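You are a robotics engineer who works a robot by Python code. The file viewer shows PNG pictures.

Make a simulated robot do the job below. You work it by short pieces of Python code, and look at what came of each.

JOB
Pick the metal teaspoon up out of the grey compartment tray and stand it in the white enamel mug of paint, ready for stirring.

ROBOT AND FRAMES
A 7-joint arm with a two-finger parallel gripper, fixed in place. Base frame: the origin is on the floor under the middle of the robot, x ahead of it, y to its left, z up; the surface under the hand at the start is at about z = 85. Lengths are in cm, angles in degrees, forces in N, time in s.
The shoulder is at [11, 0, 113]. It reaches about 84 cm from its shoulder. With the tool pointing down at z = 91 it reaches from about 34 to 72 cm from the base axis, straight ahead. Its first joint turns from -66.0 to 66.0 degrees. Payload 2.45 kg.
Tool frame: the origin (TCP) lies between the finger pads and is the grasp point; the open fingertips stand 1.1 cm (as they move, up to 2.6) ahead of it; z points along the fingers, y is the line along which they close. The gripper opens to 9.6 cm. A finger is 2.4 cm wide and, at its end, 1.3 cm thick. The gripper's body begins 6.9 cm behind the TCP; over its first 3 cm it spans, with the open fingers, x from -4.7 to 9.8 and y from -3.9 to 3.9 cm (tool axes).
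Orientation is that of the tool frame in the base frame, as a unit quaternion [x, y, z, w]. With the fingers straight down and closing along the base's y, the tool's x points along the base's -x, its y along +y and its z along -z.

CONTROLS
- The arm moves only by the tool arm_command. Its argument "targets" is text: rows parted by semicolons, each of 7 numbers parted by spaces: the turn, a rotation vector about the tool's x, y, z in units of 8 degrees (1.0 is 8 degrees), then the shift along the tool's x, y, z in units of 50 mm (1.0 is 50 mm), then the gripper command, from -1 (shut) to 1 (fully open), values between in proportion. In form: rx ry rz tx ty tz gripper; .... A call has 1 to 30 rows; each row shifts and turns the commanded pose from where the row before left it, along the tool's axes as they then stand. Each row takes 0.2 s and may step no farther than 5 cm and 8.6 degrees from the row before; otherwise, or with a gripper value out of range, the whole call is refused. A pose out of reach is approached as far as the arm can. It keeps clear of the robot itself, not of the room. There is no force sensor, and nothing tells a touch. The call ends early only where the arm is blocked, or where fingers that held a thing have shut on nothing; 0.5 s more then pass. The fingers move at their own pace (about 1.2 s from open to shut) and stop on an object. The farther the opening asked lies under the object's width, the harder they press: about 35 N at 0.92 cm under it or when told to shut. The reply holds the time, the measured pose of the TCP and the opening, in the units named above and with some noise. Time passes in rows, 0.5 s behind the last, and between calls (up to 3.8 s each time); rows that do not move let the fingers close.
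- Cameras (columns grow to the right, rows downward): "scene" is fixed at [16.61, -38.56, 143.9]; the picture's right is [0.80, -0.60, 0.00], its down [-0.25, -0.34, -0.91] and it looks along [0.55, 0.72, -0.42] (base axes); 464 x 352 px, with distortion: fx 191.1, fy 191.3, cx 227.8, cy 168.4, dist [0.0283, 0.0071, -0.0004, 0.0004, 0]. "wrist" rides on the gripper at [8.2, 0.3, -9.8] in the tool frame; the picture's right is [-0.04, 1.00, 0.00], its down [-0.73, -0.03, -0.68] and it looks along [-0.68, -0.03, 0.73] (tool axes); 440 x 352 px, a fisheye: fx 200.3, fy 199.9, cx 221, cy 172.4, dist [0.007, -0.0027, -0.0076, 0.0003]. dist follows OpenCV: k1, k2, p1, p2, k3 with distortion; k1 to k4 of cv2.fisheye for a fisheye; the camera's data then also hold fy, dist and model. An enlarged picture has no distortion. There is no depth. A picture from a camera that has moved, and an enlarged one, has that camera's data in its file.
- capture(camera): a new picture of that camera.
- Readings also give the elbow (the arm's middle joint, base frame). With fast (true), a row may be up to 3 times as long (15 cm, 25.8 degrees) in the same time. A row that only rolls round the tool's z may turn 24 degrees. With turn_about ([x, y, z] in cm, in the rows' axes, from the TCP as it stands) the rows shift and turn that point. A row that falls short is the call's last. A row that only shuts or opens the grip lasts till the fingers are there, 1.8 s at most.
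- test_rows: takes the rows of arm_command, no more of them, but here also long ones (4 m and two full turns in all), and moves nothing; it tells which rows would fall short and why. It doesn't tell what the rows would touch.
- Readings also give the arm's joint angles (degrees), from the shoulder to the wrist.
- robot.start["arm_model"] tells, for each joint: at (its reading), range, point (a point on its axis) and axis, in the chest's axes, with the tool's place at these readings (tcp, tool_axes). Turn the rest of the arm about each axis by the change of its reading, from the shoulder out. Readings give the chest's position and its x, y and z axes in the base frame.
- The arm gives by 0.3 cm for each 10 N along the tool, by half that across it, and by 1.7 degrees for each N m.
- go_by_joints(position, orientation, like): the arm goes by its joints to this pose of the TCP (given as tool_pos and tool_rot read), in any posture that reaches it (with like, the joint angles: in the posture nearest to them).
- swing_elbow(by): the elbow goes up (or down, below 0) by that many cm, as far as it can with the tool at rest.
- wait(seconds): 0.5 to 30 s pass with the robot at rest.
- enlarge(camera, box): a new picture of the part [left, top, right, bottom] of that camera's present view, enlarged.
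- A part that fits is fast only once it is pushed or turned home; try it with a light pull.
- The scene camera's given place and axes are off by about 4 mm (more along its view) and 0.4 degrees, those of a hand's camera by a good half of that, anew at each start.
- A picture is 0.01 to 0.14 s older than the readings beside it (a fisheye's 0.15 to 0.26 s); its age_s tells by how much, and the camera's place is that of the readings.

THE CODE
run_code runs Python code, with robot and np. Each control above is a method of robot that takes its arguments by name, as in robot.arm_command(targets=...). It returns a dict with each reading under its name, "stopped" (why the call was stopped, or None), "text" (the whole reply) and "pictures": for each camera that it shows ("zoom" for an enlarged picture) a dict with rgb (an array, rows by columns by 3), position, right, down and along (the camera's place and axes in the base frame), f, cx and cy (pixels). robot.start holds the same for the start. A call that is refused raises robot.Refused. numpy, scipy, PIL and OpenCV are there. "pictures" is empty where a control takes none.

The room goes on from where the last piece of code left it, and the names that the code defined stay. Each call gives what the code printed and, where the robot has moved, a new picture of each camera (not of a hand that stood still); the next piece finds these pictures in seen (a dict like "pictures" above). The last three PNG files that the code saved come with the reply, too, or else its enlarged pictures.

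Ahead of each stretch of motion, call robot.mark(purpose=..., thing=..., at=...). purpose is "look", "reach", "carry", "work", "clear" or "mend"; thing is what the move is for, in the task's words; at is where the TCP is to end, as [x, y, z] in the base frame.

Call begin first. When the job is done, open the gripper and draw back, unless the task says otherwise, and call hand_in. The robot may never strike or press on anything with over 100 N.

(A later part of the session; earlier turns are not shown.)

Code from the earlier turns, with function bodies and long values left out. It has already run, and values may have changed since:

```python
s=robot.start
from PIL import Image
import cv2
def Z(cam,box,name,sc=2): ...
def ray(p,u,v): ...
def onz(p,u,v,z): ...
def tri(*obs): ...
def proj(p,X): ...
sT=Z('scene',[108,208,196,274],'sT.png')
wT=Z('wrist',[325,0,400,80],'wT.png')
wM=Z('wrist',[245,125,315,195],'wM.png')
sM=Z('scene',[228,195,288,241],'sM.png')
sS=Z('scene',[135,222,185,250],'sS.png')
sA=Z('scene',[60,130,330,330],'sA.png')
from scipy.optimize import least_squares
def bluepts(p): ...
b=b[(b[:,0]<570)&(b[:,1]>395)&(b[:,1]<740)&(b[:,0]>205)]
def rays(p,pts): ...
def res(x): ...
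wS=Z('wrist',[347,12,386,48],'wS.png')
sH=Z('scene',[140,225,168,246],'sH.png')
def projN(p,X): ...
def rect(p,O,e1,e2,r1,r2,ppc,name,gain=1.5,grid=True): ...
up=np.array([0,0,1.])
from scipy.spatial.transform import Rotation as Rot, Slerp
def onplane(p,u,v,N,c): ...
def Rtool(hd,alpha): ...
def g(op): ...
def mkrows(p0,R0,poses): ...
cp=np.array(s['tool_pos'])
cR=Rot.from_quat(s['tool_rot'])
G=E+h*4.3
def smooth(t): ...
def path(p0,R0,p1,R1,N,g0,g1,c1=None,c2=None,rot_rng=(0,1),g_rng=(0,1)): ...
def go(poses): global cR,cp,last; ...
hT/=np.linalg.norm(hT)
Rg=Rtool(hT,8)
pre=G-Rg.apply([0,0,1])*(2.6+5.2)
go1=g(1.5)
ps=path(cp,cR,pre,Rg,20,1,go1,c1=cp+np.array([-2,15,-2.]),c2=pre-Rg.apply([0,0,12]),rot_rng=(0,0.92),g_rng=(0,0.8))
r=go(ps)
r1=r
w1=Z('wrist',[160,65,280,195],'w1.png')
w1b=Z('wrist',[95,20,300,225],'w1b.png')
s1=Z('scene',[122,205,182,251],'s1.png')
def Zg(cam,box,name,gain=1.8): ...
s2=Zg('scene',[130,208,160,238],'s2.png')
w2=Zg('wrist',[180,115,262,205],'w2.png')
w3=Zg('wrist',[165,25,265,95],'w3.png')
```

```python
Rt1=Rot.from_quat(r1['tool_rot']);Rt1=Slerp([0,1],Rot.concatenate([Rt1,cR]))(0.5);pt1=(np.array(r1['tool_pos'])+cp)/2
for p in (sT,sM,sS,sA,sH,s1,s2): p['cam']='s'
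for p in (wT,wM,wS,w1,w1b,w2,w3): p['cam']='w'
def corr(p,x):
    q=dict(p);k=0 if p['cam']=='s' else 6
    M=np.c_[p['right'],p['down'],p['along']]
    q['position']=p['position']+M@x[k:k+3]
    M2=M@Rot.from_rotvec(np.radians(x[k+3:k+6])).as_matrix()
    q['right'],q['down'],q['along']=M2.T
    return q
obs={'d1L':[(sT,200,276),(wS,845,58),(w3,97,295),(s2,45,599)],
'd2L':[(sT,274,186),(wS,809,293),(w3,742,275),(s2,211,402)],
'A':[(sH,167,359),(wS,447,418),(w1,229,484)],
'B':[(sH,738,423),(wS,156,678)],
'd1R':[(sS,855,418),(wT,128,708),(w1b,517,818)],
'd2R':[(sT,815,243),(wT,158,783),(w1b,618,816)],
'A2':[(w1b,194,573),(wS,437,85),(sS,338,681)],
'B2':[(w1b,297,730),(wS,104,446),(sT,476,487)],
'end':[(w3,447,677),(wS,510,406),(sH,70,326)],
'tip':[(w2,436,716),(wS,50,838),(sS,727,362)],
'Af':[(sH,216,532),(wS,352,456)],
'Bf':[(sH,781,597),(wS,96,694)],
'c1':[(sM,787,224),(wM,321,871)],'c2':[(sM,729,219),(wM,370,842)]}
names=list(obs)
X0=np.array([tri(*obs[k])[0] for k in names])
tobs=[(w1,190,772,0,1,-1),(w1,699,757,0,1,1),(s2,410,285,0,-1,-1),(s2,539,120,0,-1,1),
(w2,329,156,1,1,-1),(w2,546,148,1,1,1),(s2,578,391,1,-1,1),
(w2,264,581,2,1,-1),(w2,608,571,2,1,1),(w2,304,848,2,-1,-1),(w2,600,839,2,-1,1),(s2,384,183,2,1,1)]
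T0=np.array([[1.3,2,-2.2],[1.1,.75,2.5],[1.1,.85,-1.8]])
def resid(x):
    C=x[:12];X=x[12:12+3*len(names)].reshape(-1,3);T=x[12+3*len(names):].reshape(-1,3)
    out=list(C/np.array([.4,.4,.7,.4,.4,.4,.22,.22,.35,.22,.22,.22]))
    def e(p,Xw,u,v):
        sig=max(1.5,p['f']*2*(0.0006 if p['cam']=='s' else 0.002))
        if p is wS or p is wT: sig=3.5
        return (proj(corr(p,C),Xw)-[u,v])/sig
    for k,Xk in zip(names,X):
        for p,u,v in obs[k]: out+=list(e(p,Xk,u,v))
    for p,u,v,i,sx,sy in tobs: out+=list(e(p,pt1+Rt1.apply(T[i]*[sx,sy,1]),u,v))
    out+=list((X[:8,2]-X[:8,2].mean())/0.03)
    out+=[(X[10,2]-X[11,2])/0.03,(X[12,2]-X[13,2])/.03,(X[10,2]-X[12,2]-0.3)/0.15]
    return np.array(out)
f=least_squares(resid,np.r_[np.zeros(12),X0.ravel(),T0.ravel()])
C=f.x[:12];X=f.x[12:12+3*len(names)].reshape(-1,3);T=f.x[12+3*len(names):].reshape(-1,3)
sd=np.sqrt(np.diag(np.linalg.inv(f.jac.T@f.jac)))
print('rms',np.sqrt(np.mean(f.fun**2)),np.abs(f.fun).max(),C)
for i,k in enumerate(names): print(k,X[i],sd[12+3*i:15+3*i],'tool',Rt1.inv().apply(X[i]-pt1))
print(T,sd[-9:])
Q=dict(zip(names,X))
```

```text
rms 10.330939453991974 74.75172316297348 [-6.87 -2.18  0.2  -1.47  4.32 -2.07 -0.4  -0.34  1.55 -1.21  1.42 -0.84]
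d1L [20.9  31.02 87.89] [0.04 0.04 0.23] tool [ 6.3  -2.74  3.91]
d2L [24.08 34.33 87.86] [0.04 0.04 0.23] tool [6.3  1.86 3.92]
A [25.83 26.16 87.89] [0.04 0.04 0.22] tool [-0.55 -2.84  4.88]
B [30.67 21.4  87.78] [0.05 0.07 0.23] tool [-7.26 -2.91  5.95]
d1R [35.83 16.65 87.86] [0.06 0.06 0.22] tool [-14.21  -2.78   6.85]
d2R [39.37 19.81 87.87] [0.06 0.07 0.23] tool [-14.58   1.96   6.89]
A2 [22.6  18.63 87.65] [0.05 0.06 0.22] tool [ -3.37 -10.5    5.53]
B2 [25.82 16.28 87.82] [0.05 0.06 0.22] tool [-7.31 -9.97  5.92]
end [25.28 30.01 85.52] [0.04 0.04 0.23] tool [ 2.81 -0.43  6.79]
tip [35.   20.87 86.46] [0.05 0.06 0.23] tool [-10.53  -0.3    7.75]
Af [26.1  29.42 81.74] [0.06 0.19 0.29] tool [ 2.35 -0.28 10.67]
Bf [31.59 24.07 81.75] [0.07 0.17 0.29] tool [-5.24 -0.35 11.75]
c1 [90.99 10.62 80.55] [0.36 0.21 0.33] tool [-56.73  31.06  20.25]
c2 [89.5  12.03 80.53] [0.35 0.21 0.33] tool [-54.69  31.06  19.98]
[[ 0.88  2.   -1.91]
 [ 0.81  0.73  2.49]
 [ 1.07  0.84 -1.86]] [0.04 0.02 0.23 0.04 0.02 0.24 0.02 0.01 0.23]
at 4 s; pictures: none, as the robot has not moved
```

```python
obs['A2']=[(w1b,194,573),(wS,437,85),(sT,265,460)]
obs['B2']=[(w1b,297,730),(wS,104,446),(sS,338,681)]
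X0=np.array([tri(*obs[k])[0] for k in names])
f=least_squares(resid,np.r_[np.zeros(12),X0.ravel(),T0.ravel()],loss='soft_l1',f_scale=1.5)
C=f.x[:12];X=f.x[12:12+3*len(names)].reshape(-1,3);T=f.x[12+3*len(names):].reshape(-1,3)
sd=np.sqrt(np.diag(np.linalg.inv(f.jac.T@f.jac)))
print('rms',np.sqrt(np.mean(f.fun**2)),np.abs(f.fun).max(),C)
for i,k in enumerate(names): print(k,X[i],sd[12+3*i:15+3*i],'tool',Rt1.inv().apply(X[i]-pt1),[np.round(proj(corr(p,C),X[i])-[u,v],1) for p,u,v in obs[k]])
print(T,sd[-9:])
print([np.round(proj(corr(p,C),pt1+Rt1.apply(T[i]*[sx,sy,1]))-[u,v],1) for p,u,v,i,sx,sy in tobs])
Q=dict(zip(names,X))
```

```text
rms 0.5373845534637143 2.0046000946967495 [ 0.37 -0.29  1.09 -0.23 -0.32 -0.29 -0.17  0.01  0.29 -0.02  0.13 -0.18]
d1L [20.27 31.65 88.35] [0.05 0.04 0.24] tool [ 7.11 -2.72  3.32] [array([-0.2, -0.7]), array([-0.7,  0.3]), array([-0.5, -0.5]), array([1.4, 0.7])]
d2L [23.61 35.04 88.35] [0.04 0.05 0.25] tool [7.05 2.04 3.32] [array([-0.4,  0.9]), array([-0.5, -1.4]), array([1.1, 0.4]), array([-0.2,  0.7])]
A [25.37 26.44 88.34] [0.04 0.05 0.24] tool [-0.1  -2.95  4.36] [array([ 2.1, -2.4]), array([-1.4, -1.1]), array([-1. , -0.9])]
B [30.62 21.2  88.34] [0.06 0.08 0.25] tool [-7.44 -3.1   5.4 ] [array([-0.1,  0.6]), array([1. , 1.2])]
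d1R [35.89 16.25 88.34] [0.06 0.07 0.24] tool [-14.59  -3.02   6.43] [array([ 0.2, -0.8]), array([-0. , -1.1]), array([-0.6,  0.2])]
d2R [39.25 19.64 88.34] [0.07 0.08 0.24] tool [-14.68   1.75   6.43] [array([-0.3,  1. ]), array([1.6, 0.1]), array([0.9, 1.3])]
A2 [20.19 21.24 88.35] [0.06 0.06 0.24] tool [  0.04 -10.29   4.34] [array([ 0.8, -0.4]), array([-1.4, -2.7]), array([0.3, 0.3])]
B2 [25.44 15.97 88.33] [0.06 0.07 0.24] tool [ -7.32 -10.46   5.41] [array([-0.6,  0.1]), array([-1.4, -4. ]), array([ 1. , -1.4])]
end [24.74 30.57 85.9 ] [0.05 0.05 0.25] tool [ 3.52 -0.4   6.3 ] [array([2.1, 1.7]), array([1.5, 2.1]), array([-6.7,  4.2])]
tip [34.85 20.85 86.74] [0.06 0.06 0.25] tool [-10.47  -0.42   7.45] [array([3.2, 2.2]), array([-0.6, -2.3]), array([-0.5,  1.2])]
Af [25.41 26.39 85.46] [0.05 0.23 0.32] tool [ 0.25 -2.96  7.22] [array([-0.7, -0.5]), array([-1.3,  0.1])]
Bf [30.72 21.14 85.46] [0.07 0.2  0.32] tool [-7.15 -3.07  8.27] [array([-0.3,  0.3]), array([0.4, 1. ])]
c1 [83.67  8.7  85.14] [0.35 0.2  0.35] tool [-53.46  24.61  15.16] [array([-0.3, -0.1]), array([-1.8,  0.9])]
c2 [82.39  9.97 85.14] [0.34 0.2  0.35] tool [-51.68  24.63  14.91] [array([ 0.1, -0. ]), array([ 0.4, -0.5])]
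[[ 1.18  2.12 -2.45]
 [ 1.15  0.77  2.21]
 [ 1.14  0.93 -2.19]] [0.04 0.02 0.25 0.05 0.02 0.26 0.02 0.01 0.25]
[array([ 1.8, -1.6]), array([0.3, 1. ]), array([-1.8,  0.5]), array([ 1.6, -2.4]), array([0.4, 0.7]), array([-0.3,  2.1]), array([5.5, 0.9]), array([ 0.1, -1. ]), array([-1.3,  0.5]), array([-3.8, -2.3]), array([-2.1,  0.4]), array([-1.6, -2.9])]
at 4 s; pictures: none, as the robot has not moved
```

```python
cw=lambda p:corr(p,C)
E=Q['end'];h=Q['tip']-E;h[2]=0;h/=np.linalg.norm(h);n=np.array([-h[1],h[0],0])
hT=(Q['d1R']+Q['d2R']-Q['d1L']-Q['d2L']);hT[2]=0;hT/=np.linalg.norm(hT);nT=np.array([-hT[1],hT[0],0])
print(h,hT)
c1_=(Q['d1L']+Q['d1R'])@nT/2;c2_=(Q['d2L']+Q['d2R'])@nT/2
print('walls',c1_,c2_,'spoon',E@nT,Q['tip']@nT)
print('top edges',[onz(cw(w3),*uv,88.25)@nT for uv in [(80,310),(121,320),(188,800),(212,800),(727,320),(757,300),(693,800),(706,800)]])
print('bottom edges',[onz(cw(w3),*uv,85.5)@nT for uv in [(182,232),(280,878),(675,236),(638,878)]])
print('floor via d2 bottom, scene',[onplane(cw(sH),*uv,nT,c2_-0.14) for uv in [(0,216),(420,259),(830,305)]])
print('floor via d1 bottom, scene',[onplane(cw(sH),*uv,nT,c1_-0.14) for uv in [(218,533),(625,580),(785,598)]])
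cA=(Q['A']+Q['A2'])@hT/2
print('floor via A, wrist',[onplane(cw(w1),*uv,hT,cA-0.14) for uv in [(2,350),(196,346)]])
def intool(p,u,v,ax,val,pt=pt1,Rt=Rt1):
    N=Rt.apply(np.eye(3)[ax]);return Rt.inv().apply(onplane(cw(p),u,v,N,N@pt+val)-pt)
print('finger outer',[intool(w2,*uv,0,0.9) for uv in [(137,225),(128,310),(105,410),(75,525),(742,205),(748,290),(775,400),(815,503)]])
print('finger tip',[intool(w2,*uv,0,1.1) for uv in [(240,149),(312,152),(630,135),(565,143)]])
print('open tip',[intool(wM,*uv,1,4.81,np.array(s['tool_pos']),Rot.from_quat(s['tool_rot'])) for uv in [(627,225),(540,565)]])
i1=rect(cw(w1),[E[0],E[1],85.9],h,n,(-1,11),(-2,2),80,None,gain=2)
i2=rect(cw(sH),[E[0],E[1],0],h,up,(-1,11),(84,89),80,None,gain=2)
Image.fromarray(np.vstack([i1,i2])).save('r.png')
```

```text
[ 0.72 -0.69  0.  ] [ 0.71 -0.7   0.  ]
walls 36.76895906402333 41.53805477762268 spoon 39.14107264472552 39.31257834106516
top edges [np.float64(36.60216336559536), np.float64(36.89512757678806), np.float64(36.66494264593349), np.float64(36.89625970926302), np.float64(41.458772497298256), np.float64(41.669751122233386), np.float64(41.53541189926793), np.float64(41.66087833095928)]
bottom edges [np.float64(36.96177383776581), np.float64(36.93368740870746), np.float64(41.29987911954462), np.float64(41.32865870937226)]
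floor via d2 bottom, scene [array([24.68, 33.8 , 85.41]), array([28.93, 29.62, 85.46]), array([32.99, 25.61, 85.44])]
floor via d1 bottom, scene [array([25.43, 26.37, 85.43]), array([29.27, 22.59, 85.44]), array([30.76, 21.12, 85.44])]
floor via A, wrist [array([22.68, 23.94, 85.36]), array([24.7 , 25.99, 85.36])]
finger outer [array([ 0.9 , -2.14,  1.78]), array([ 0.9 , -2.07,  0.74]), array([ 0.9 , -2.08, -0.34]), array([ 0.9 , -2.11, -1.42]), array([0.9 , 2.13, 1.8 ]), array([0.9 , 2.05, 0.76]), array([ 0.9 ,  2.08, -0.42]), array([ 0.9 ,  2.19, -1.4 ])]
finger tip [array([ 1.1 , -1.43,  2.44]), array([ 1.1 , -0.91,  2.36]), array([1.1 , 1.39, 2.46]), array([1.1 , 0.92, 2.38])]
open tip [array([1.17, 4.81, 0.5 ]), array([-1.16,  4.81,  0.39])]
at 4 s; pictures: r.png
```

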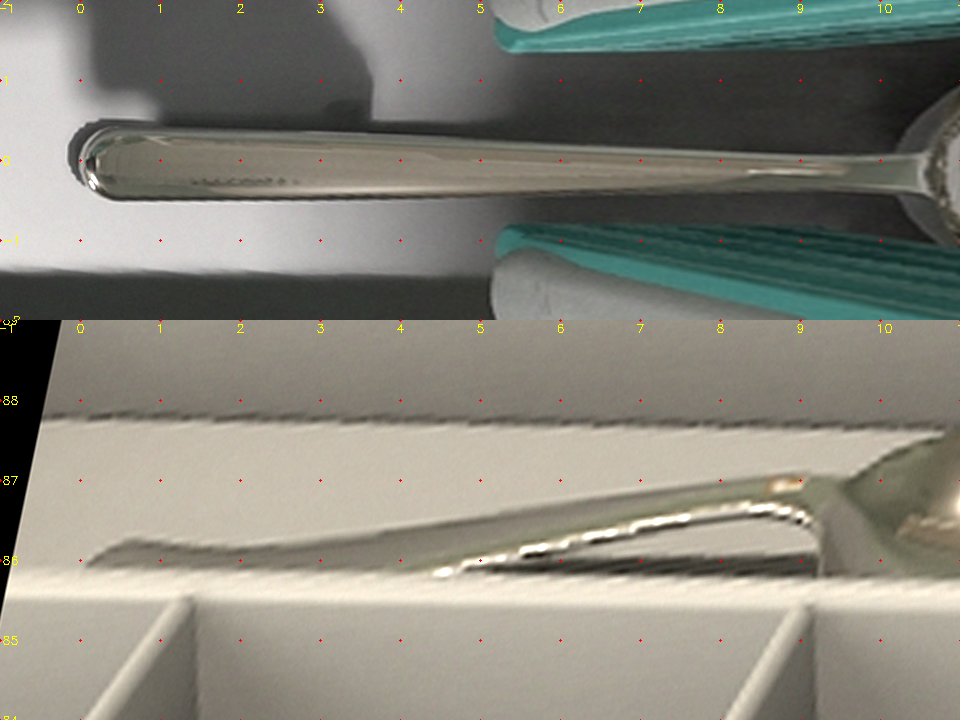

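```python
Rg=Rtool(h+hT,8)
Gt=E+h*(4.4-0.34);Gt+=nT*(39.18-Gt@nT);Gt[2]=88.06
Gt=Gt-(pt1-cp)
zt=Rg.apply([0,0,1])
p0=cp.copy();d=Gt-p0;al=d@zt;lat=d-al*zt
print(Gt,al,Rg.inv().apply(lat))
sl=Slerp([0,1],Rot.concatenate([cR,Rg]))
N=10;ps=[]
for i in range(1,N+1):
    u=smooth(i/N);w=smooth(min(1,i/3))
    ps.append((p0+zt*al*u+lat*w,sl(w),g(1.21)))
robot.mark(purpose='reach',thing='metal teaspoon',at=[float(v) for v in Gt])
r2=go(ps)
w4=Zg('wrist',[165,95,275,215],'w4.png',2.2)
s4=Zg('scene',[132,215,172,245],'s4.png')
```

```text
[27.64 27.73 88.05] 4.7361760065141505 [-0.81 -0.41  0.  ]
time_s: 6.5
tool_pos: [27.6, 27.78, 88.11]
tool_rot: [0.378, 0.923, -0.028, 0.066]
opening: 1.18
joint angles: [-48.1, 38.6, 18.7, 125.4, -45.4, 27.7, 149.9]
elbow: [25.28, 17.03, 136.14]
joints allow a turn about the tool's z of: [40.0, -340.0]
chest position: [10.93, 0.17, 113.06]
chest axes: [[1.0, 0.0, 0.0], [0.0, 1.0, 0.0], [0.0, 0.0, 1.0]]
stopped None cmd [27.64 27.73 88.05] err [-0.04  0.05  0.06] [ 0.15 -0.22  0.31]
w4.png 3.42 times; it has an f, cx and cy of its own (440, 440, 3) 686.0 223.9 287.3
s4.png 11.71 times; it has an f, cx and cy of its own (354, 464, 3) 2238.4 1113.1 -538.9
at 7 s; pictures: scene, wrist, w4.png, s4.png
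```

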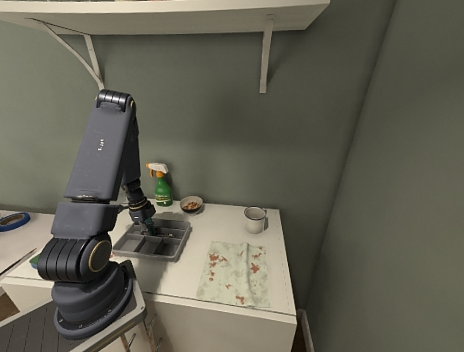

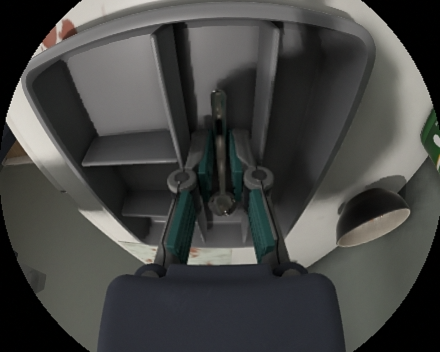

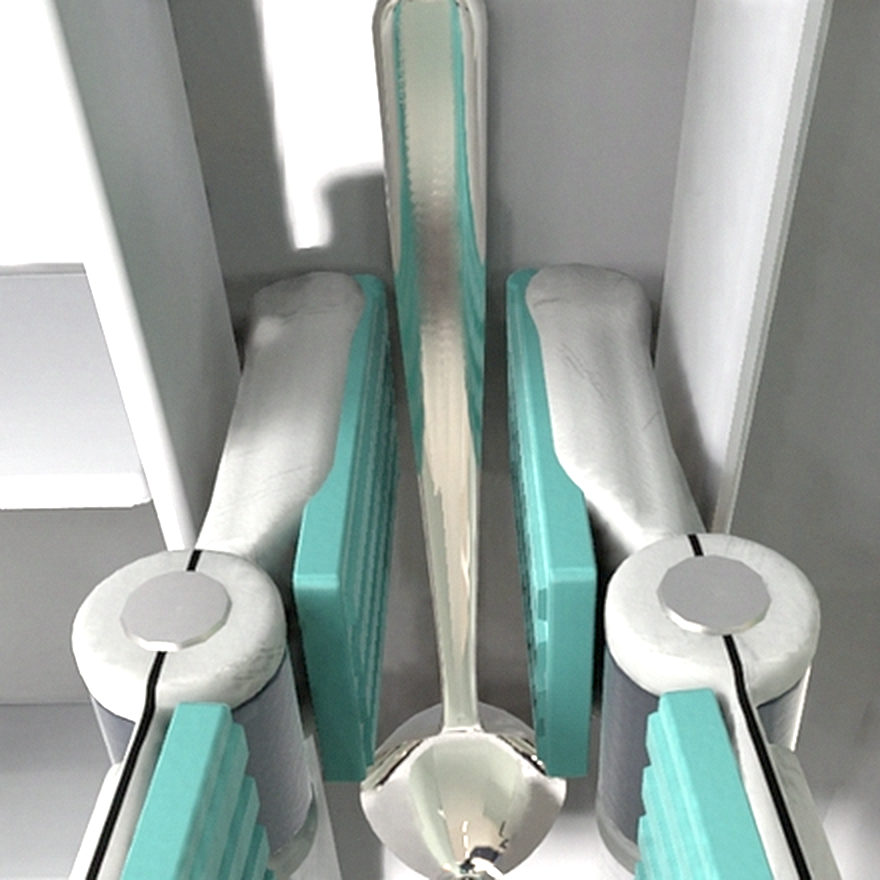

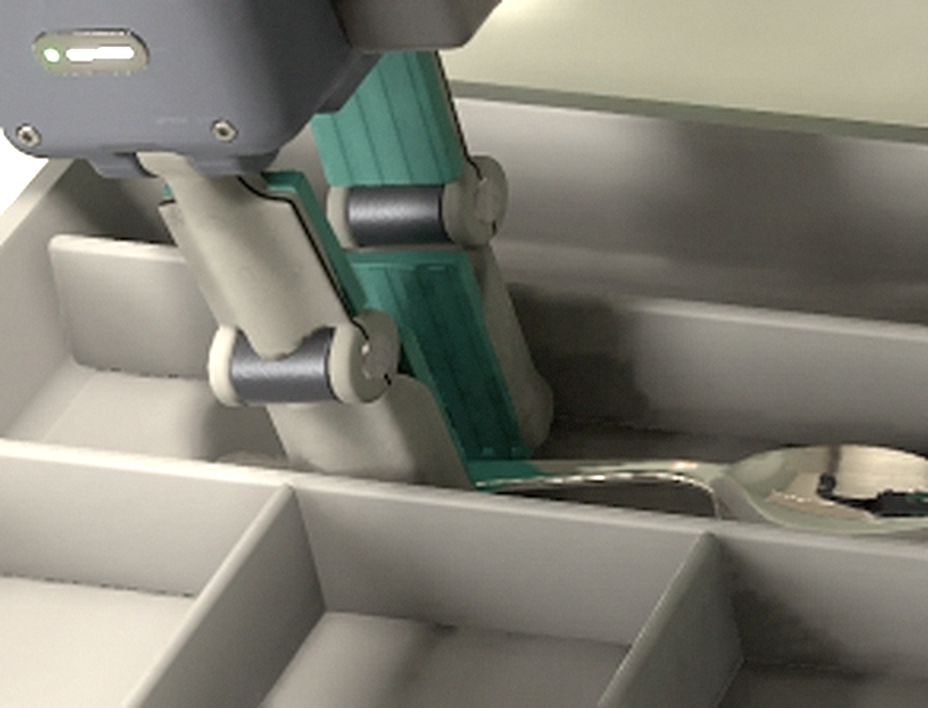

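```python
r3=go([(cp,cR,-1)])
w5=Zg('wrist',[155,80,290,225],'w5.png',2.2)
s5=Zg('scene',[132,215,182,252],'s5.png')
sM2=Z('scene',[228,195,288,241],'sM2.png')
for p in (s4,s5,sM2): p['cam']='s'
for p in (w4,w5): p['cam']='w'
a=bluepts(sM2); a=a[(a[:,1]>165)&(a[:,1]<400)&(a[:,0]>235)&(a[:,0]<595)]
sMc,wMc=cw(sM2),cw(wM)
ra,rb=rays(sMc,a),rays(wMc,b)
def res(x):
    out=[]
    for p,r in((sMc,ra),(wMc,rb)):
        o=p['position'];X=o+r*((x[2]-o[2])/r[:,2])[:,None]
        out.append(np.hypot(X[:,0]-x[0],X[:,1]-x[1])-x[3])
    return np.concatenate(out)
ff=least_squares(res,[66,8,93,4],loss='soft_l1',f_scale=0.2);print('rim',ff.x,np.std(ff.fun));rim=ff.x
```

```text
time_s: 7.7
tool_pos: [27.61, 27.79, 88.09]
tool_rot: [0.378, 0.923, -0.027, 0.066]
opening: 0.84
joint angles: [-48.1, 38.6, 18.7, 125.4, -45.4, 27.5, 150.0]
elbow: [25.44, 17.12, 136.62]
joints allow a turn about the tool's z of: [40.0, -340.0]
chest position: [10.93, 0.17, 113.06]
chest axes: [[1.0, 0.0, 0.0], [0.0, 1.0, 0.0], [0.0, 0.0, 1.0]]
stopped None cmd [27.64 27.73 88.05] err [-0.03  0.06  0.04] [ 0.04 -0.18  0.32]
w5.png 2.74 times; it has an f, cx and cy of its own (440, 440, 3) 549.8 214.8 285.6
s5.png 9.36 times; it has an f, cx and cy of its own (354, 464, 3) 1789.2 889.7 -427.7
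sM2.png 7.74 times; it has an f, cx and cy of its own (354, 464, 3) 1478.7 -0.8 -205.0
rim [64.83  6.76 93.22  4.33] 0.10112538696186957
at 8 s; pictures: scene, wrist, w5.png, s5.png, sM2.png
```

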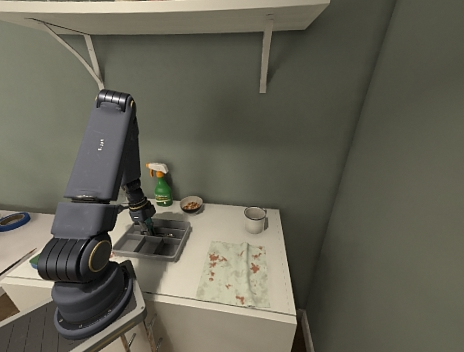

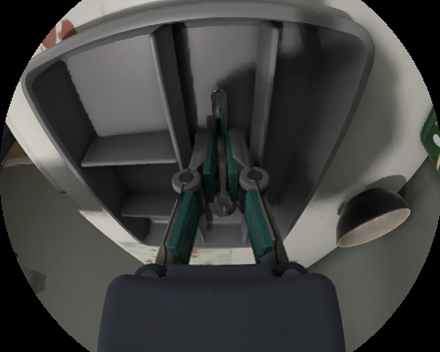

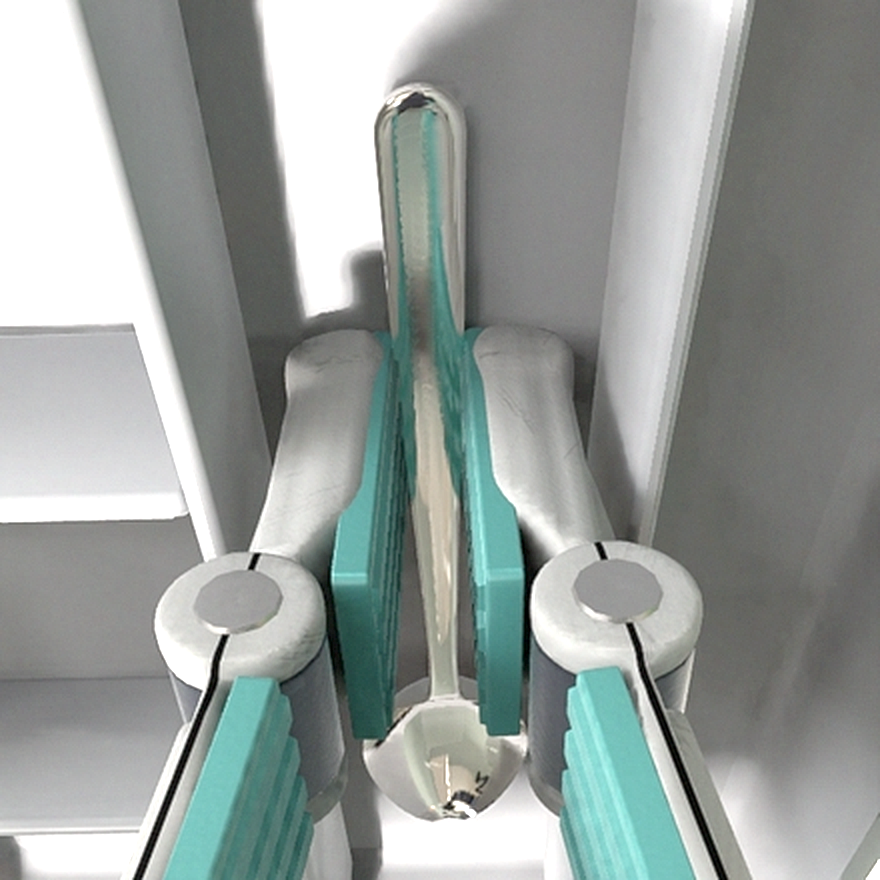

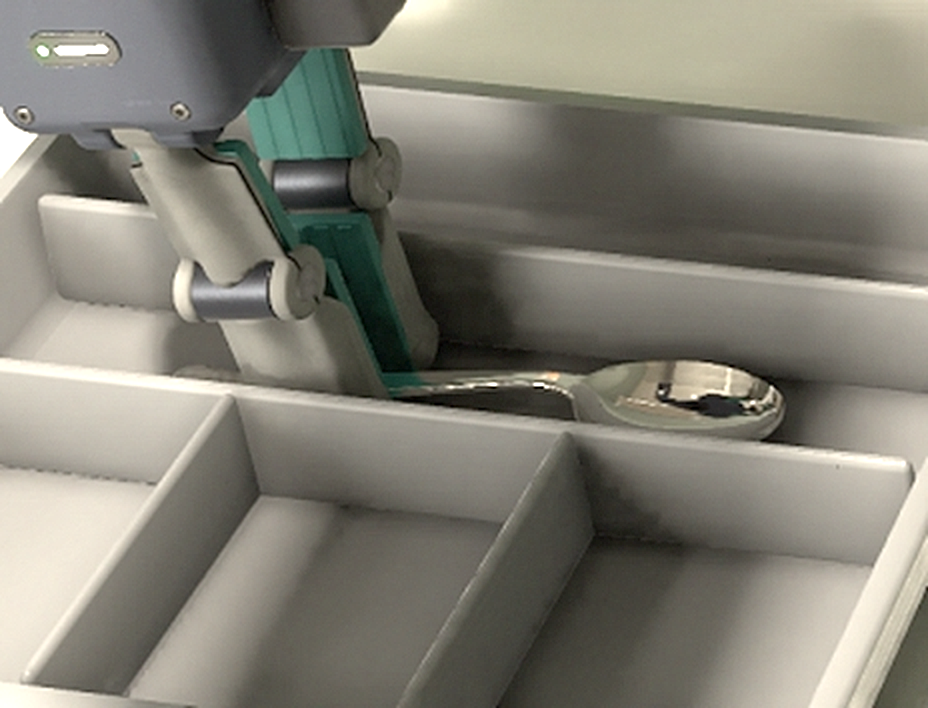

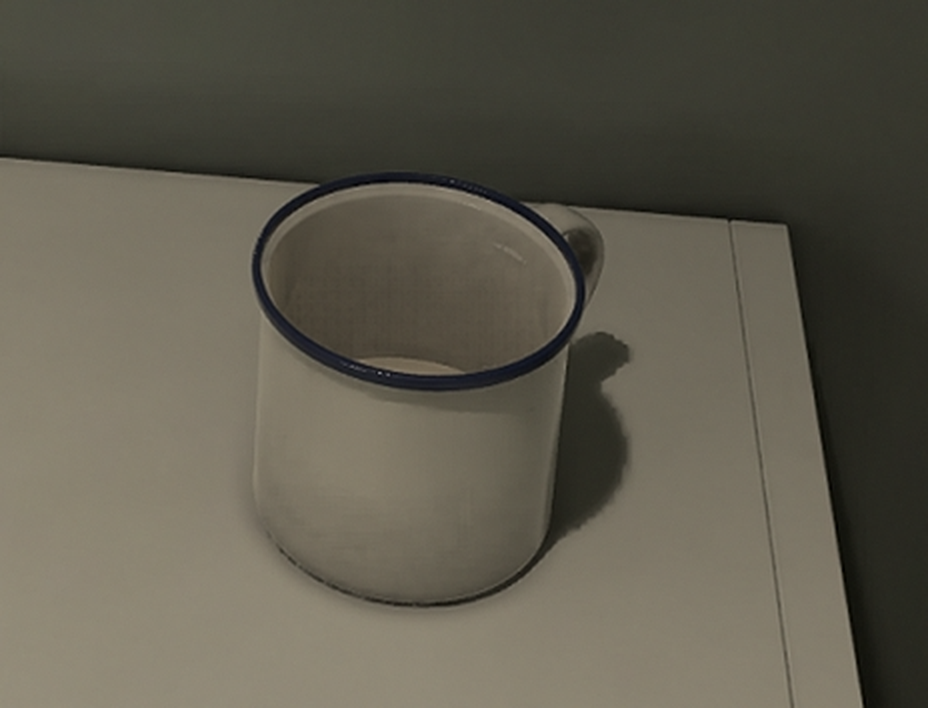

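```python
ptg=np.array(r3['tool_pos']);Rtg=Rot.from_quat(r3['tool_rot'])
tipT=Rtg.inv().apply(tri((cw(w5),452,819),(cw(s5),785,408))[0]-ptg);endT=Rtg.inv().apply(E-ptg)
print(tipT,Rtg.inv().apply(Q['tip']-ptg),endT)
az=-105;hp=np.array([np.cos(np.radians(az)),np.sin(np.radians(az)),0]);Rp=Rtool(hp,-62)
tip_pre=np.array([rim[0],rim[1],95.6])+hp*0.9
Ppre=tip_pre-Rp.apply(tipT)
print(Ppre)
ps=path(cp,cR,Ppre,Rp,28,-1,-1,c1=cp+np.array([0,0,22.]),c2=cp+hT*14+np.array([0,0,24.]),rot_rng=(0.15,1))
# ease the turn in with the travel
sl=Slerp([0,1],Rot.concatenate([cR,Rp]))
ps=[(p,sl(smooth(np.clip(((i+1)/28-0.2)/0.78,0,1))),gr) for i,(p,_,gr) in enumerate(ps)]
pp,RR=cp,cR
for p,R,_ in ps:
    t=p+R.apply(tipT);print(p,'tip',t,'lat %.2f %.2f'%((p-cp)@nT,t@nT-39.3),'step %.1f %.1f'%(np.linalg.norm(p-pp),np.degrees((RR.inv()*R).magnitude())));pp,RR=p,R
print(robot.test_rows(targets=mkrows(cp,cR,ps+[(Ppre-up*10.2,Rp,-1),(Ppre-up*10.2-Rp.apply([0,0,8])+up*6,Rp,-1)]))['text'])
```

```text
[-9.84  0.08  2.67] [-9.73  0.13  2.76] [ 4.26 -0.03  1.6 ]
[ 65.11   8.1  105.55]
[27.64 27.73 88.29] tip [34.95 20.73 87.02] lat 0.00 -0.00 step 0.2 0.0
[27.65 27.73 89.  ] tip [34.96 20.72 87.72] lat 0.00 -0.00 step 0.7 0.0
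[27.68 27.7  90.1 ] tip [34.98 20.7  88.82] lat 0.00 -0.00 step 1.1 0.0
[27.74 27.65 91.52] tip [35.04 20.64 90.25] lat 0.00 -0.00 step 1.4 0.0
[27.86 27.53 93.19] tip [35.17 20.53 91.92] lat 0.01 0.00 step 1.7 0.0
[28.07 27.34 95.02] tip [35.37 20.33 93.74] lat 0.02 0.01 step 1.9 0.1
[28.4  27.05 96.94] tip [35.63 19.99 95.53] lat 0.05 -0.06 step 2.0 1.0
[28.88 26.65 98.86] tip [35.95 19.49 97.21] lat 0.10 -0.19 step 2.0 2.0
[ 29.53  26.13 100.73] tip [36.37 18.83 98.72] lat 0.18 -0.36 step 2.0 2.8
[ 30.37  25.47 102.47] tip [ 36.91  18.04 100.01] lat 0.30 -0.54 step 2.0 3.6
[ 31.44  24.68 104.05] tip [ 37.6   17.13 101.05] lat 0.49 -0.71 step 2.1 4.3
[ 32.74  23.77 105.43] tip [ 38.46  16.14 101.81] lat 0.75 -0.81 step 2.1 4.9
[ 34.28  22.73 106.58] tip [ 39.51  15.09 102.3 ] lat 1.10 -0.82 step 2.2 5.3
[ 36.07  21.6  107.48] tip [ 40.75  14.03 102.5 ] lat 1.54 -0.71 step 2.3 5.7
[ 38.09  20.37 108.15] tip [ 42.2   12.97 102.46] lat 2.09 -0.45 step 2.5 6.0
[ 40.33  19.09 108.57] tip [ 43.84  11.95 102.18] lat 2.74 -0.02 step 2.6 6.1
[ 42.76  17.77 108.77] tip [ 45.68  11.   101.73] lat 3.51 0.59 step 2.8 6.2
[ 45.34  16.44 108.78] tip [ 47.68  10.12 101.12] lat 4.37 1.37 step 2.9 6.1
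[ 48.03  15.13 108.62] tip [ 49.82   9.33 100.42] lat 5.33 2.31 step 3.0 6.0
[ 50.76  13.86 108.32] tip [52.05  8.63 99.66] lat 6.34 3.37 step 3.0 5.7
[ 53.47  12.66 107.93] tip [54.31  8.02 98.88] lat 7.39 4.53 step 3.0 5.4
[ 56.09  11.56 107.47] tip [56.54  7.5  98.13] lat 8.44 5.72 step 2.9 4.9
[ 58.52  10.57 107.  ] tip [58.65  7.06 97.43] lat 9.45 6.89 step 2.7 4.3
[ 60.7    9.73 106.55] tip [60.57  6.69 96.81] lat 10.37 7.98 step 2.4 3.7
[ 62.52   9.04 106.14] tip [62.2  6.4 96.3] lat 11.16 8.91 step 2.0 2.9
[ 63.91   8.53 105.83] tip [63.47  6.16 95.91] lat 11.77 9.64 step 1.5 2.0
[ 64.8    8.21 105.62] tip [64.29  5.99 95.68] lat 12.17 10.09 step 1.0 1.0
[ 65.11   8.1  105.55] tip [64.59  5.89 95.6 ] lat 12.30 10.23 step 0.3 0.1
every row is in reach
at 8 s; pictures: scene, wrist
```

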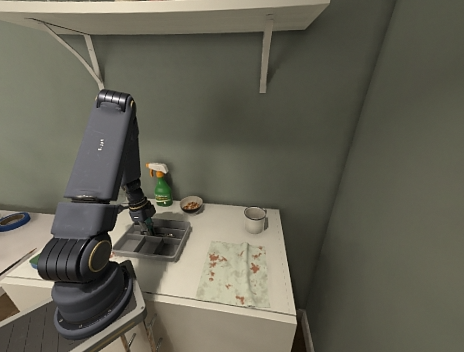

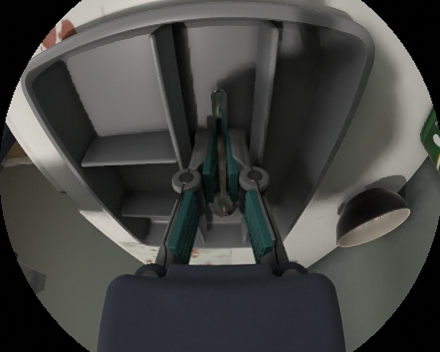

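```python
robot.mark(purpose='carry',thing='metal teaspoon',at=[float(v) for v in Ppre])
r4=go(ps)
w6=Zg('wrist',[150,130,300,275],'w6.png',1.6)
s6=Zg('scene',[218,175,298,240],'s6.png',1.6)
w6['cam']='w';s6['cam']='s'
```

```text
time_s: 13.6
tool_pos: [65.14, 8.03, 105.47]
tool_rot: [0.68, 0.523, 0.409, -0.313]
opening: 0.84
joint angles: [26.1, 49.8, 22.7, 82.3, 54.4, 59.9, 60.3]
elbow: [34.95, -10.68, 131.64]
joints allow a turn about the tool's z of: [120.0, -300.0]
chest position: [10.93, 0.17, 113.06]
chest axes: [[1.0, 0.0, 0.0], [0.0, 1.0, 0.0], [0.0, 0.0, 1.0]]
stopped None cmd [ 65.11   8.1  105.55] err [ 0.03 -0.07 -0.08] [-0.01 -0.04 -0.13]
w6.png 2.53 times; it has an f, cx and cy of its own (440, 440, 3) 507.5 206.9 125.7
s6.png 5.48 times; it has an f, cx and cy of its own (354, 464, 3) 1047.9 67.0 -36.3
at 14 s; pictures: scene, wrist, w6.png, s6.png
```

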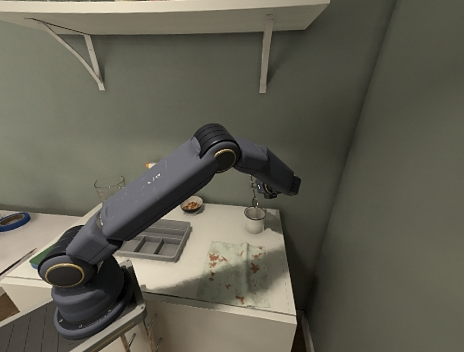

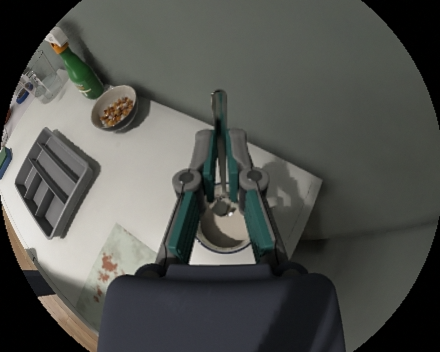

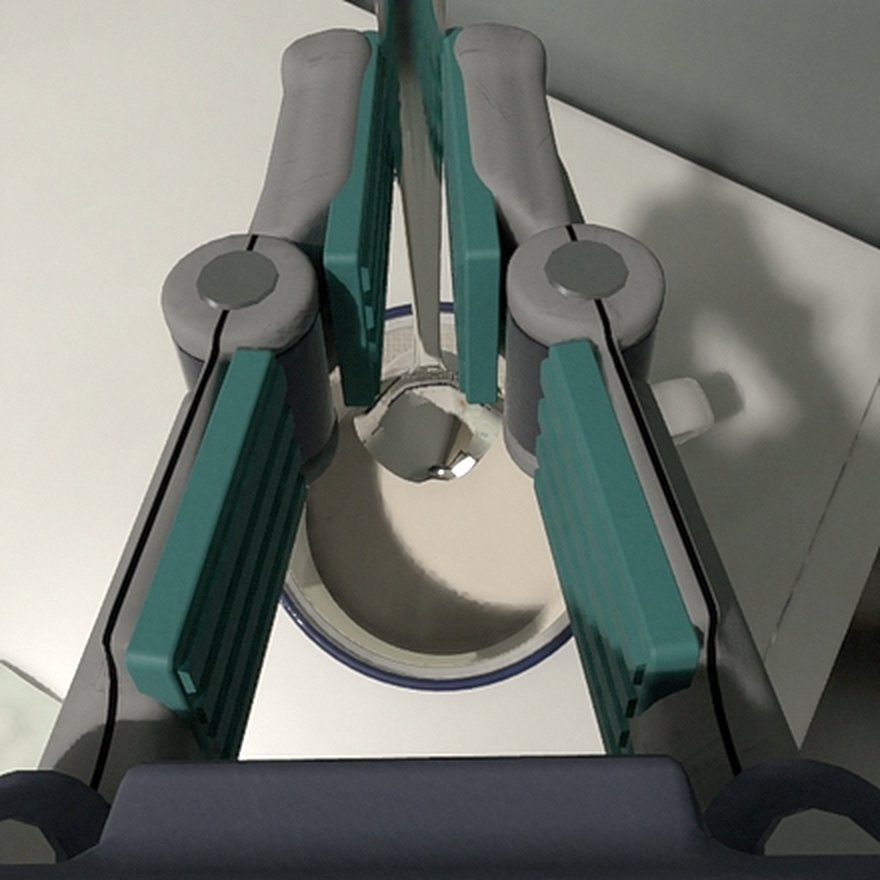

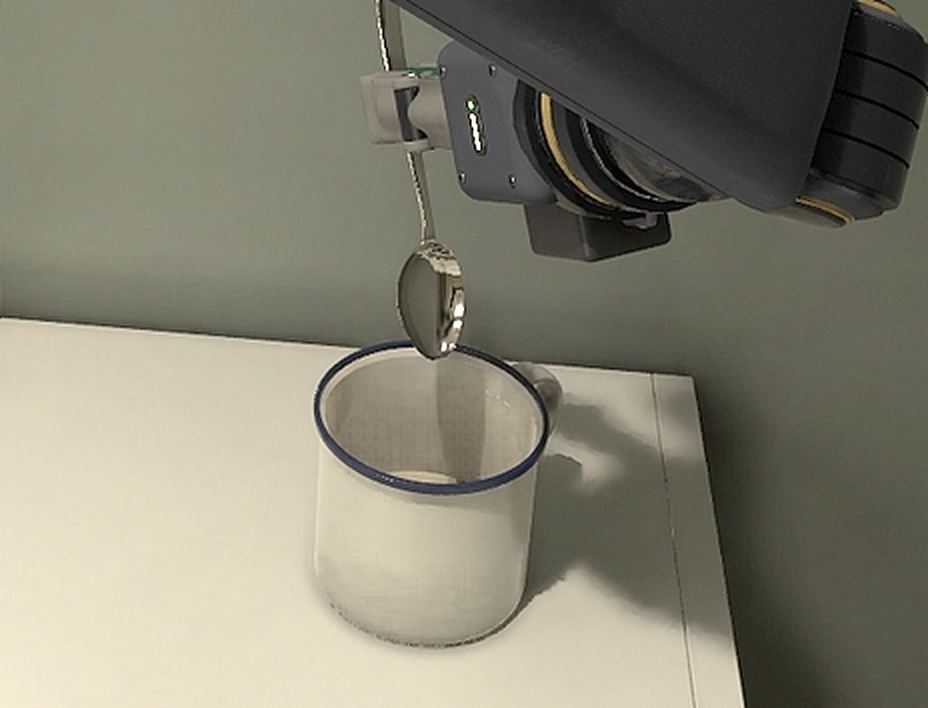

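```python
pt4=np.array(r4['tool_pos']);Rt4=Rot.from_quat(r4['tool_rot'])
tp,e=tri((cw(w6),437,483),(cw(s6),440,359));print('tip',tp,e,pt4+Rt4.apply(tipT))
c=bluepts(w6);c=c[((c[:,1]>590)&(c[:,1]<700)&(c[:,0]>290)&(c[:,0]<565))|((c[:,1]>300)&(c[:,1]<320)&(c[:,0]>388)&(c[:,0]<452))]
sets=[(sMc,ra),(wMc,rb[::3]),(cw(w6),rays(cw(w6),c))]
def res(x,sets):
    out=[]
    for p,r in sets:
        o=p['position'];X=o+r*((x[2]-o[2])/r[:,2])[:,None]
        out.append(np.hypot(X[:,0]-x[0],X[:,1]-x[1])-x[3])
    return np.concatenate(out)
for ss in (sets,sets[::2],sets[1:]):
    ff=least_squares(res,[65,7,93,4],loss='soft_l1',f_scale=0.1,args=(ss,));print('rim',ff.x,np.std(ff.fun),len(c))
ff=least_squares(res,[65,7,93,4],loss='soft_l1',f_scale=0.1,args=(sets,));rim=ff.x
print('rim pts',[onz(cw(w6),*uv,rim[2]) for uv in [(400,310),(447,309),(440,684),(290,604),(565,637)]])
w7=Zg('wrist',[295,155,340,200],'w7.png',1.4);w7['cam']='w'
im=np.array(Image.open('sM2.png'));im=np.clip(im*1.6,0,255).astype(np.uint8)
for z,rr,col in((rim[2],rim[3],(255,0,0)),(85.1,3.9,(0,255,0)),(88,4.0,(0,0,255))):
    for t in np.linspace(0,2*np.pi,60):
        u,v=proj(sMc,[rim[0]+rr*np.cos(t),rim[1]+rr*np.sin(t),z]);cv2.circle(im,(int(round(u)),int(round(v))),1,col,-1)
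Image.fromarray(im).save('o.png')
print(proj(cw(w7),Q['c1']),proj(cw(w7),Q['c2']))
```

```text
tip [64.55  6.02 96.22] [0.14805311350352507, 0.1480531135035088] [64.65  5.81 95.53]
rim [64.49  6.4  93.61  4.28] 0.13336301438391118 817
rim [64.49  6.35 93.62  4.29] 0.1129514019810368 817
rim [64.5   6.36 93.64  4.25] 0.15790997948661886 817
rim pts [array([64.99, 10.35, 93.61]), array([66.08, 10.06, 93.61]), array([63.59,  2.14, 93.61]), array([60.87,  4.58, 93.61]), array([66.44,  2.31, 93.61])]
w7.png 7.53 times; it has an f, cx and cy of its own (440, 440, 3) 1508.9 -584.2 175.4
[508.61 415.45] [348.86 342.53]
at 14 s; pictures: w7.png, o.png
```

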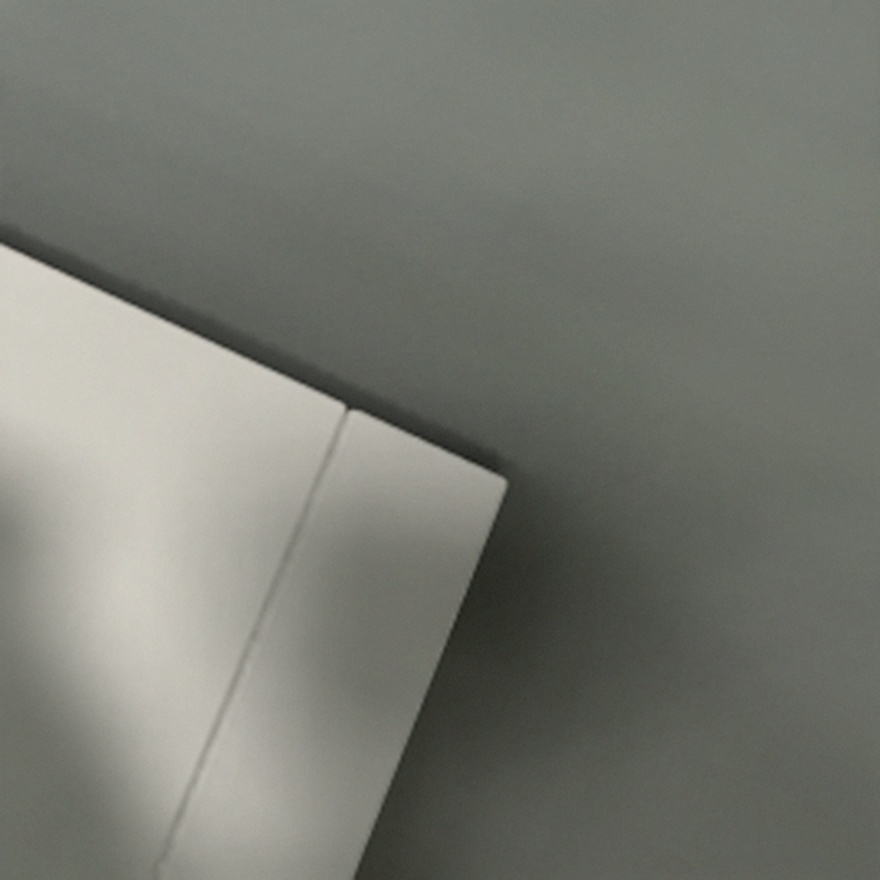

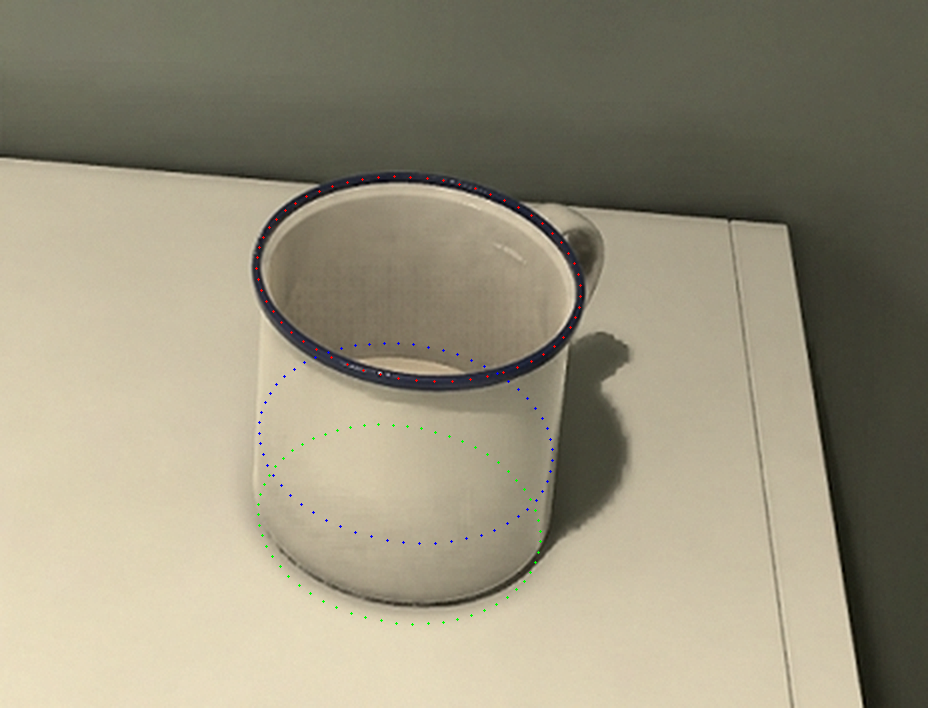

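```python
obs['c1']=[(sM,787,224),(wM,321,871),(w7,509,481)];obs['c2']=[(sM,729,219),(wM,370,842),(w7,349,407)]
for p in (wT,wM,wS): p['k']=0
for p in (w1,w1b,w2,w3): p['k']=1
for p in (w6,w7): p['k']=2
def corr2(p,C,D):
    q=corr(p,C)
    if p['cam']=='w': q=corr(q,np.r_[np.zeros(6),D[p['k']]])
    return q
def raysN(p,pts):
    u=(pts[:,0]+.5)/2-.5;v=(pts[:,1]+.5)/2-.5
    d=p['along']+((u-p['cx'])/p['f'])[:,None]*p['right']+((v-p['cy'])/p['f'])[:,None]*p['down'];return d
nN=3*len(names)
def resid2(x):
    C=x[:12];X=x[12:12+nN].reshape(-1,3);T=x[12+nN:21+nN].reshape(-1,3);D=x[21+nN:39+nN].reshape(3,6);rm=x[39+nN:43+nN];tT=x[43+nN:]
    out=list(C/np.array([.4,.4,.7,.4,.4,.4,.22,.22,.35,.22,.22,.22]))+list((D/np.array([.05,.05,.05,.15,.15,.15])).ravel())
    def e(p,Xw,u,v):
        sig=max(1.5,p['f']*2*(0.0008 if p['cam']=='s' else 0.002))
        if p is wS or p is wT: sig=3.5
        return (proj(corr2(p,C,D),Xw)-[u,v])/sig
    for k,Xk in zip(names,X):
        for p,u,v in obs[k]: out+=list(e(p,Xk,u,v))
    for p,u,v,i,sx,sy in tobs: out+=list(e(p,pt1+Rt1.apply(T[i]*[sx,sy,1]),u,v))
    out+=list((X[:8,2]-X[:8,2].mean())/0.03)
    out+=[(X[10,2]-X[11,2])/0.03,(X[12,2]-X[13,2])/.03,(X[10,2]-X[12,2]-0.3)/0.15,(X[2,2]-X[10,2]-2.92)/0.05]
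    tw=pt4+Rt4.apply(tT);out+=list(e(w6,tw,437,483))+list(e(s6,tw,440,359))
    out+=list((ptg+Rtg.apply(tT)-X[9])/0.1)
    for p,pts in((sM2,a),(wM,b),(w6,c)):
        pts=pts[::len(pts)//60];q=corr2(p,C,D);r=raysN(q,pts);o=q['position'];Y=o+r*((rm[2]-o[2])/r[:,2])[:,None]
        out+=list((np.hypot(Y[:,0]-rm[0],Y[:,1]-rm[1])-rm[3])/0.3)
    return np.array(out)
f2=least_squares(resid2,np.r_[f.x,np.zeros(18),rim,tipT],loss='soft_l1',f_scale=1.5)
x=f2.x;C2=x[:12];X2=x[12:12+nN].reshape(-1,3);D=x[21+nN:39+nN].reshape(3,6);rm=x[39+nN:43+nN];tT=x[43+nN:]
print(np.sqrt(np.mean(f2.fun**2)),np.abs(f2.fun).max(),C2,D,x[12+nN:21+nN])
print(dict(zip(names,X2)));print('rim',rm,'tip',tT,pt4+Rt4.apply(tT))
q=corr2(sM2,C2,D)
im=np.array(Image.open('sM2.png'));im=np.clip(im*1.6,0,255).astype(np.uint8)
for z,rr,col in((rm[2],rm[3],(255,0,0)),(X2[-1,2],3.8,(0,255,0)),(87.3,4.0,(0,0,255))):
    for t in np.linspace(0,2*np.pi,60):
        u,v=proj(q,[rm[0]+rr*np.cos(t),rm[1]+rr*np.sin(t),z]);cv2.circle(im,(int(round(u)),int(round(v))),1,col,-1)
Image.fromarray(im).save('o.png')
```

```text
0.35507033860592674 1.6815662078782796 [ 0.21 -0.02  1.15 -0.33 -0.12 -0.06 -0.14 -0.2   0.44  0.03 -0.09  0.01] [[-0.02 -0.01 -0.02  0.11 -0.07 -0.06]
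 [ 0.    0.    0.02 -0.1   0.02  0.09]
 [ 0.01 -0.    0.    0.01  0.01 -0.02]] [ 1.18  2.13 -2.17  1.14  0.78  2.52  1.15  0.93 -1.91]
{'d1L': array([20.31, 31.67, 88.07]), 'd2L': array([23.67, 35.05, 88.07]), 'A': array([25.38, 26.43, 88.07]), 'B': array([30.59, 21.13, 88.07]), 'd1R': array([35.84, 16.17, 88.06]), 'd2R': array([39.22, 19.53, 88.06]), 'A2': array([20.17, 21.27, 88.08]), 'B2': array([25.39, 15.96, 88.06]), 'end': array([24.77, 30.56, 85.61]), 'tip': array([34.81, 20.77, 86.46]), 'Af': array([25.4 , 26.41, 85.15]), 'Bf': array([30.69, 21.12, 85.15]), 'c1': array([83.43,  8.31, 84.83]), 'c2': array([82.15,  9.58, 84.83])}
rim [64.72  6.53 92.87  4.32] tip [-9.67  0.01  3.06] [64.69  6.24 95.5 ]
at 14 s; pictures: o.png
```

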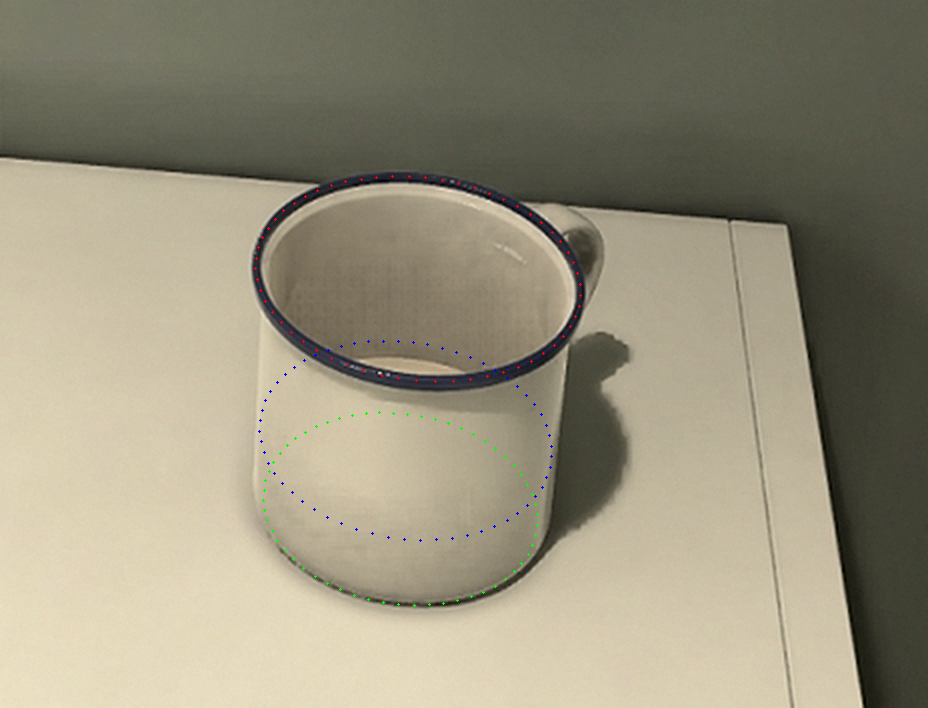

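```python
tipgoal=np.array([rm[0],rm[1],85.35])+hp*0.7
Pin=cp+(tipgoal-(pt4+Rt4.apply(tT)));print(Pin)
ps=path(cp,cR,Pin,cR,12,-1,-1)
robot.mark(purpose='carry',thing='metal teaspoon',at=[float(v) for v in Pin])
r5=go(ps)
w8=Zg('wrist',[130,75,315,275],'w8.png',1.6)
s8=Zg('scene',[218,180,298,240],'s8.png',1.6)
```

```text
[64.95  7.71 95.4 ]
time_s: 16.3
tool_pos: [64.98, 7.67, 95.5]
tool_rot: [0.679, 0.522, 0.41, -0.313]
opening: 0.84
joint angles: [26.4, 62.1, 22.4, 81.2, 55.4, 55.0, 49.6]
elbow: [37.98, -12.12, 125.97]
joints allow a turn about the tool's z of: [130.0, -290.0]
chest position: [10.93, 0.17, 113.06]
chest axes: [[1.0, 0.0, 0.0], [0.0, 1.0, 0.0], [0.0, 0.0, 1.0]]
stopped None cmd [64.95  7.71 95.4 ] err [ 0.03 -0.04  0.1 ] [-0.08  0.12 -0.15]
w8.png 1.85 times; it has an f, cx and cy of its own (440, 440, 3) 369.6 215.9 212.9
s8.png 5.82 times; it has an f, cx and cy of its own (354, 464, 3) 1112.3 56.9 -63.9
at 16 s; pictures: scene, wrist, w8.png, s8.png
```

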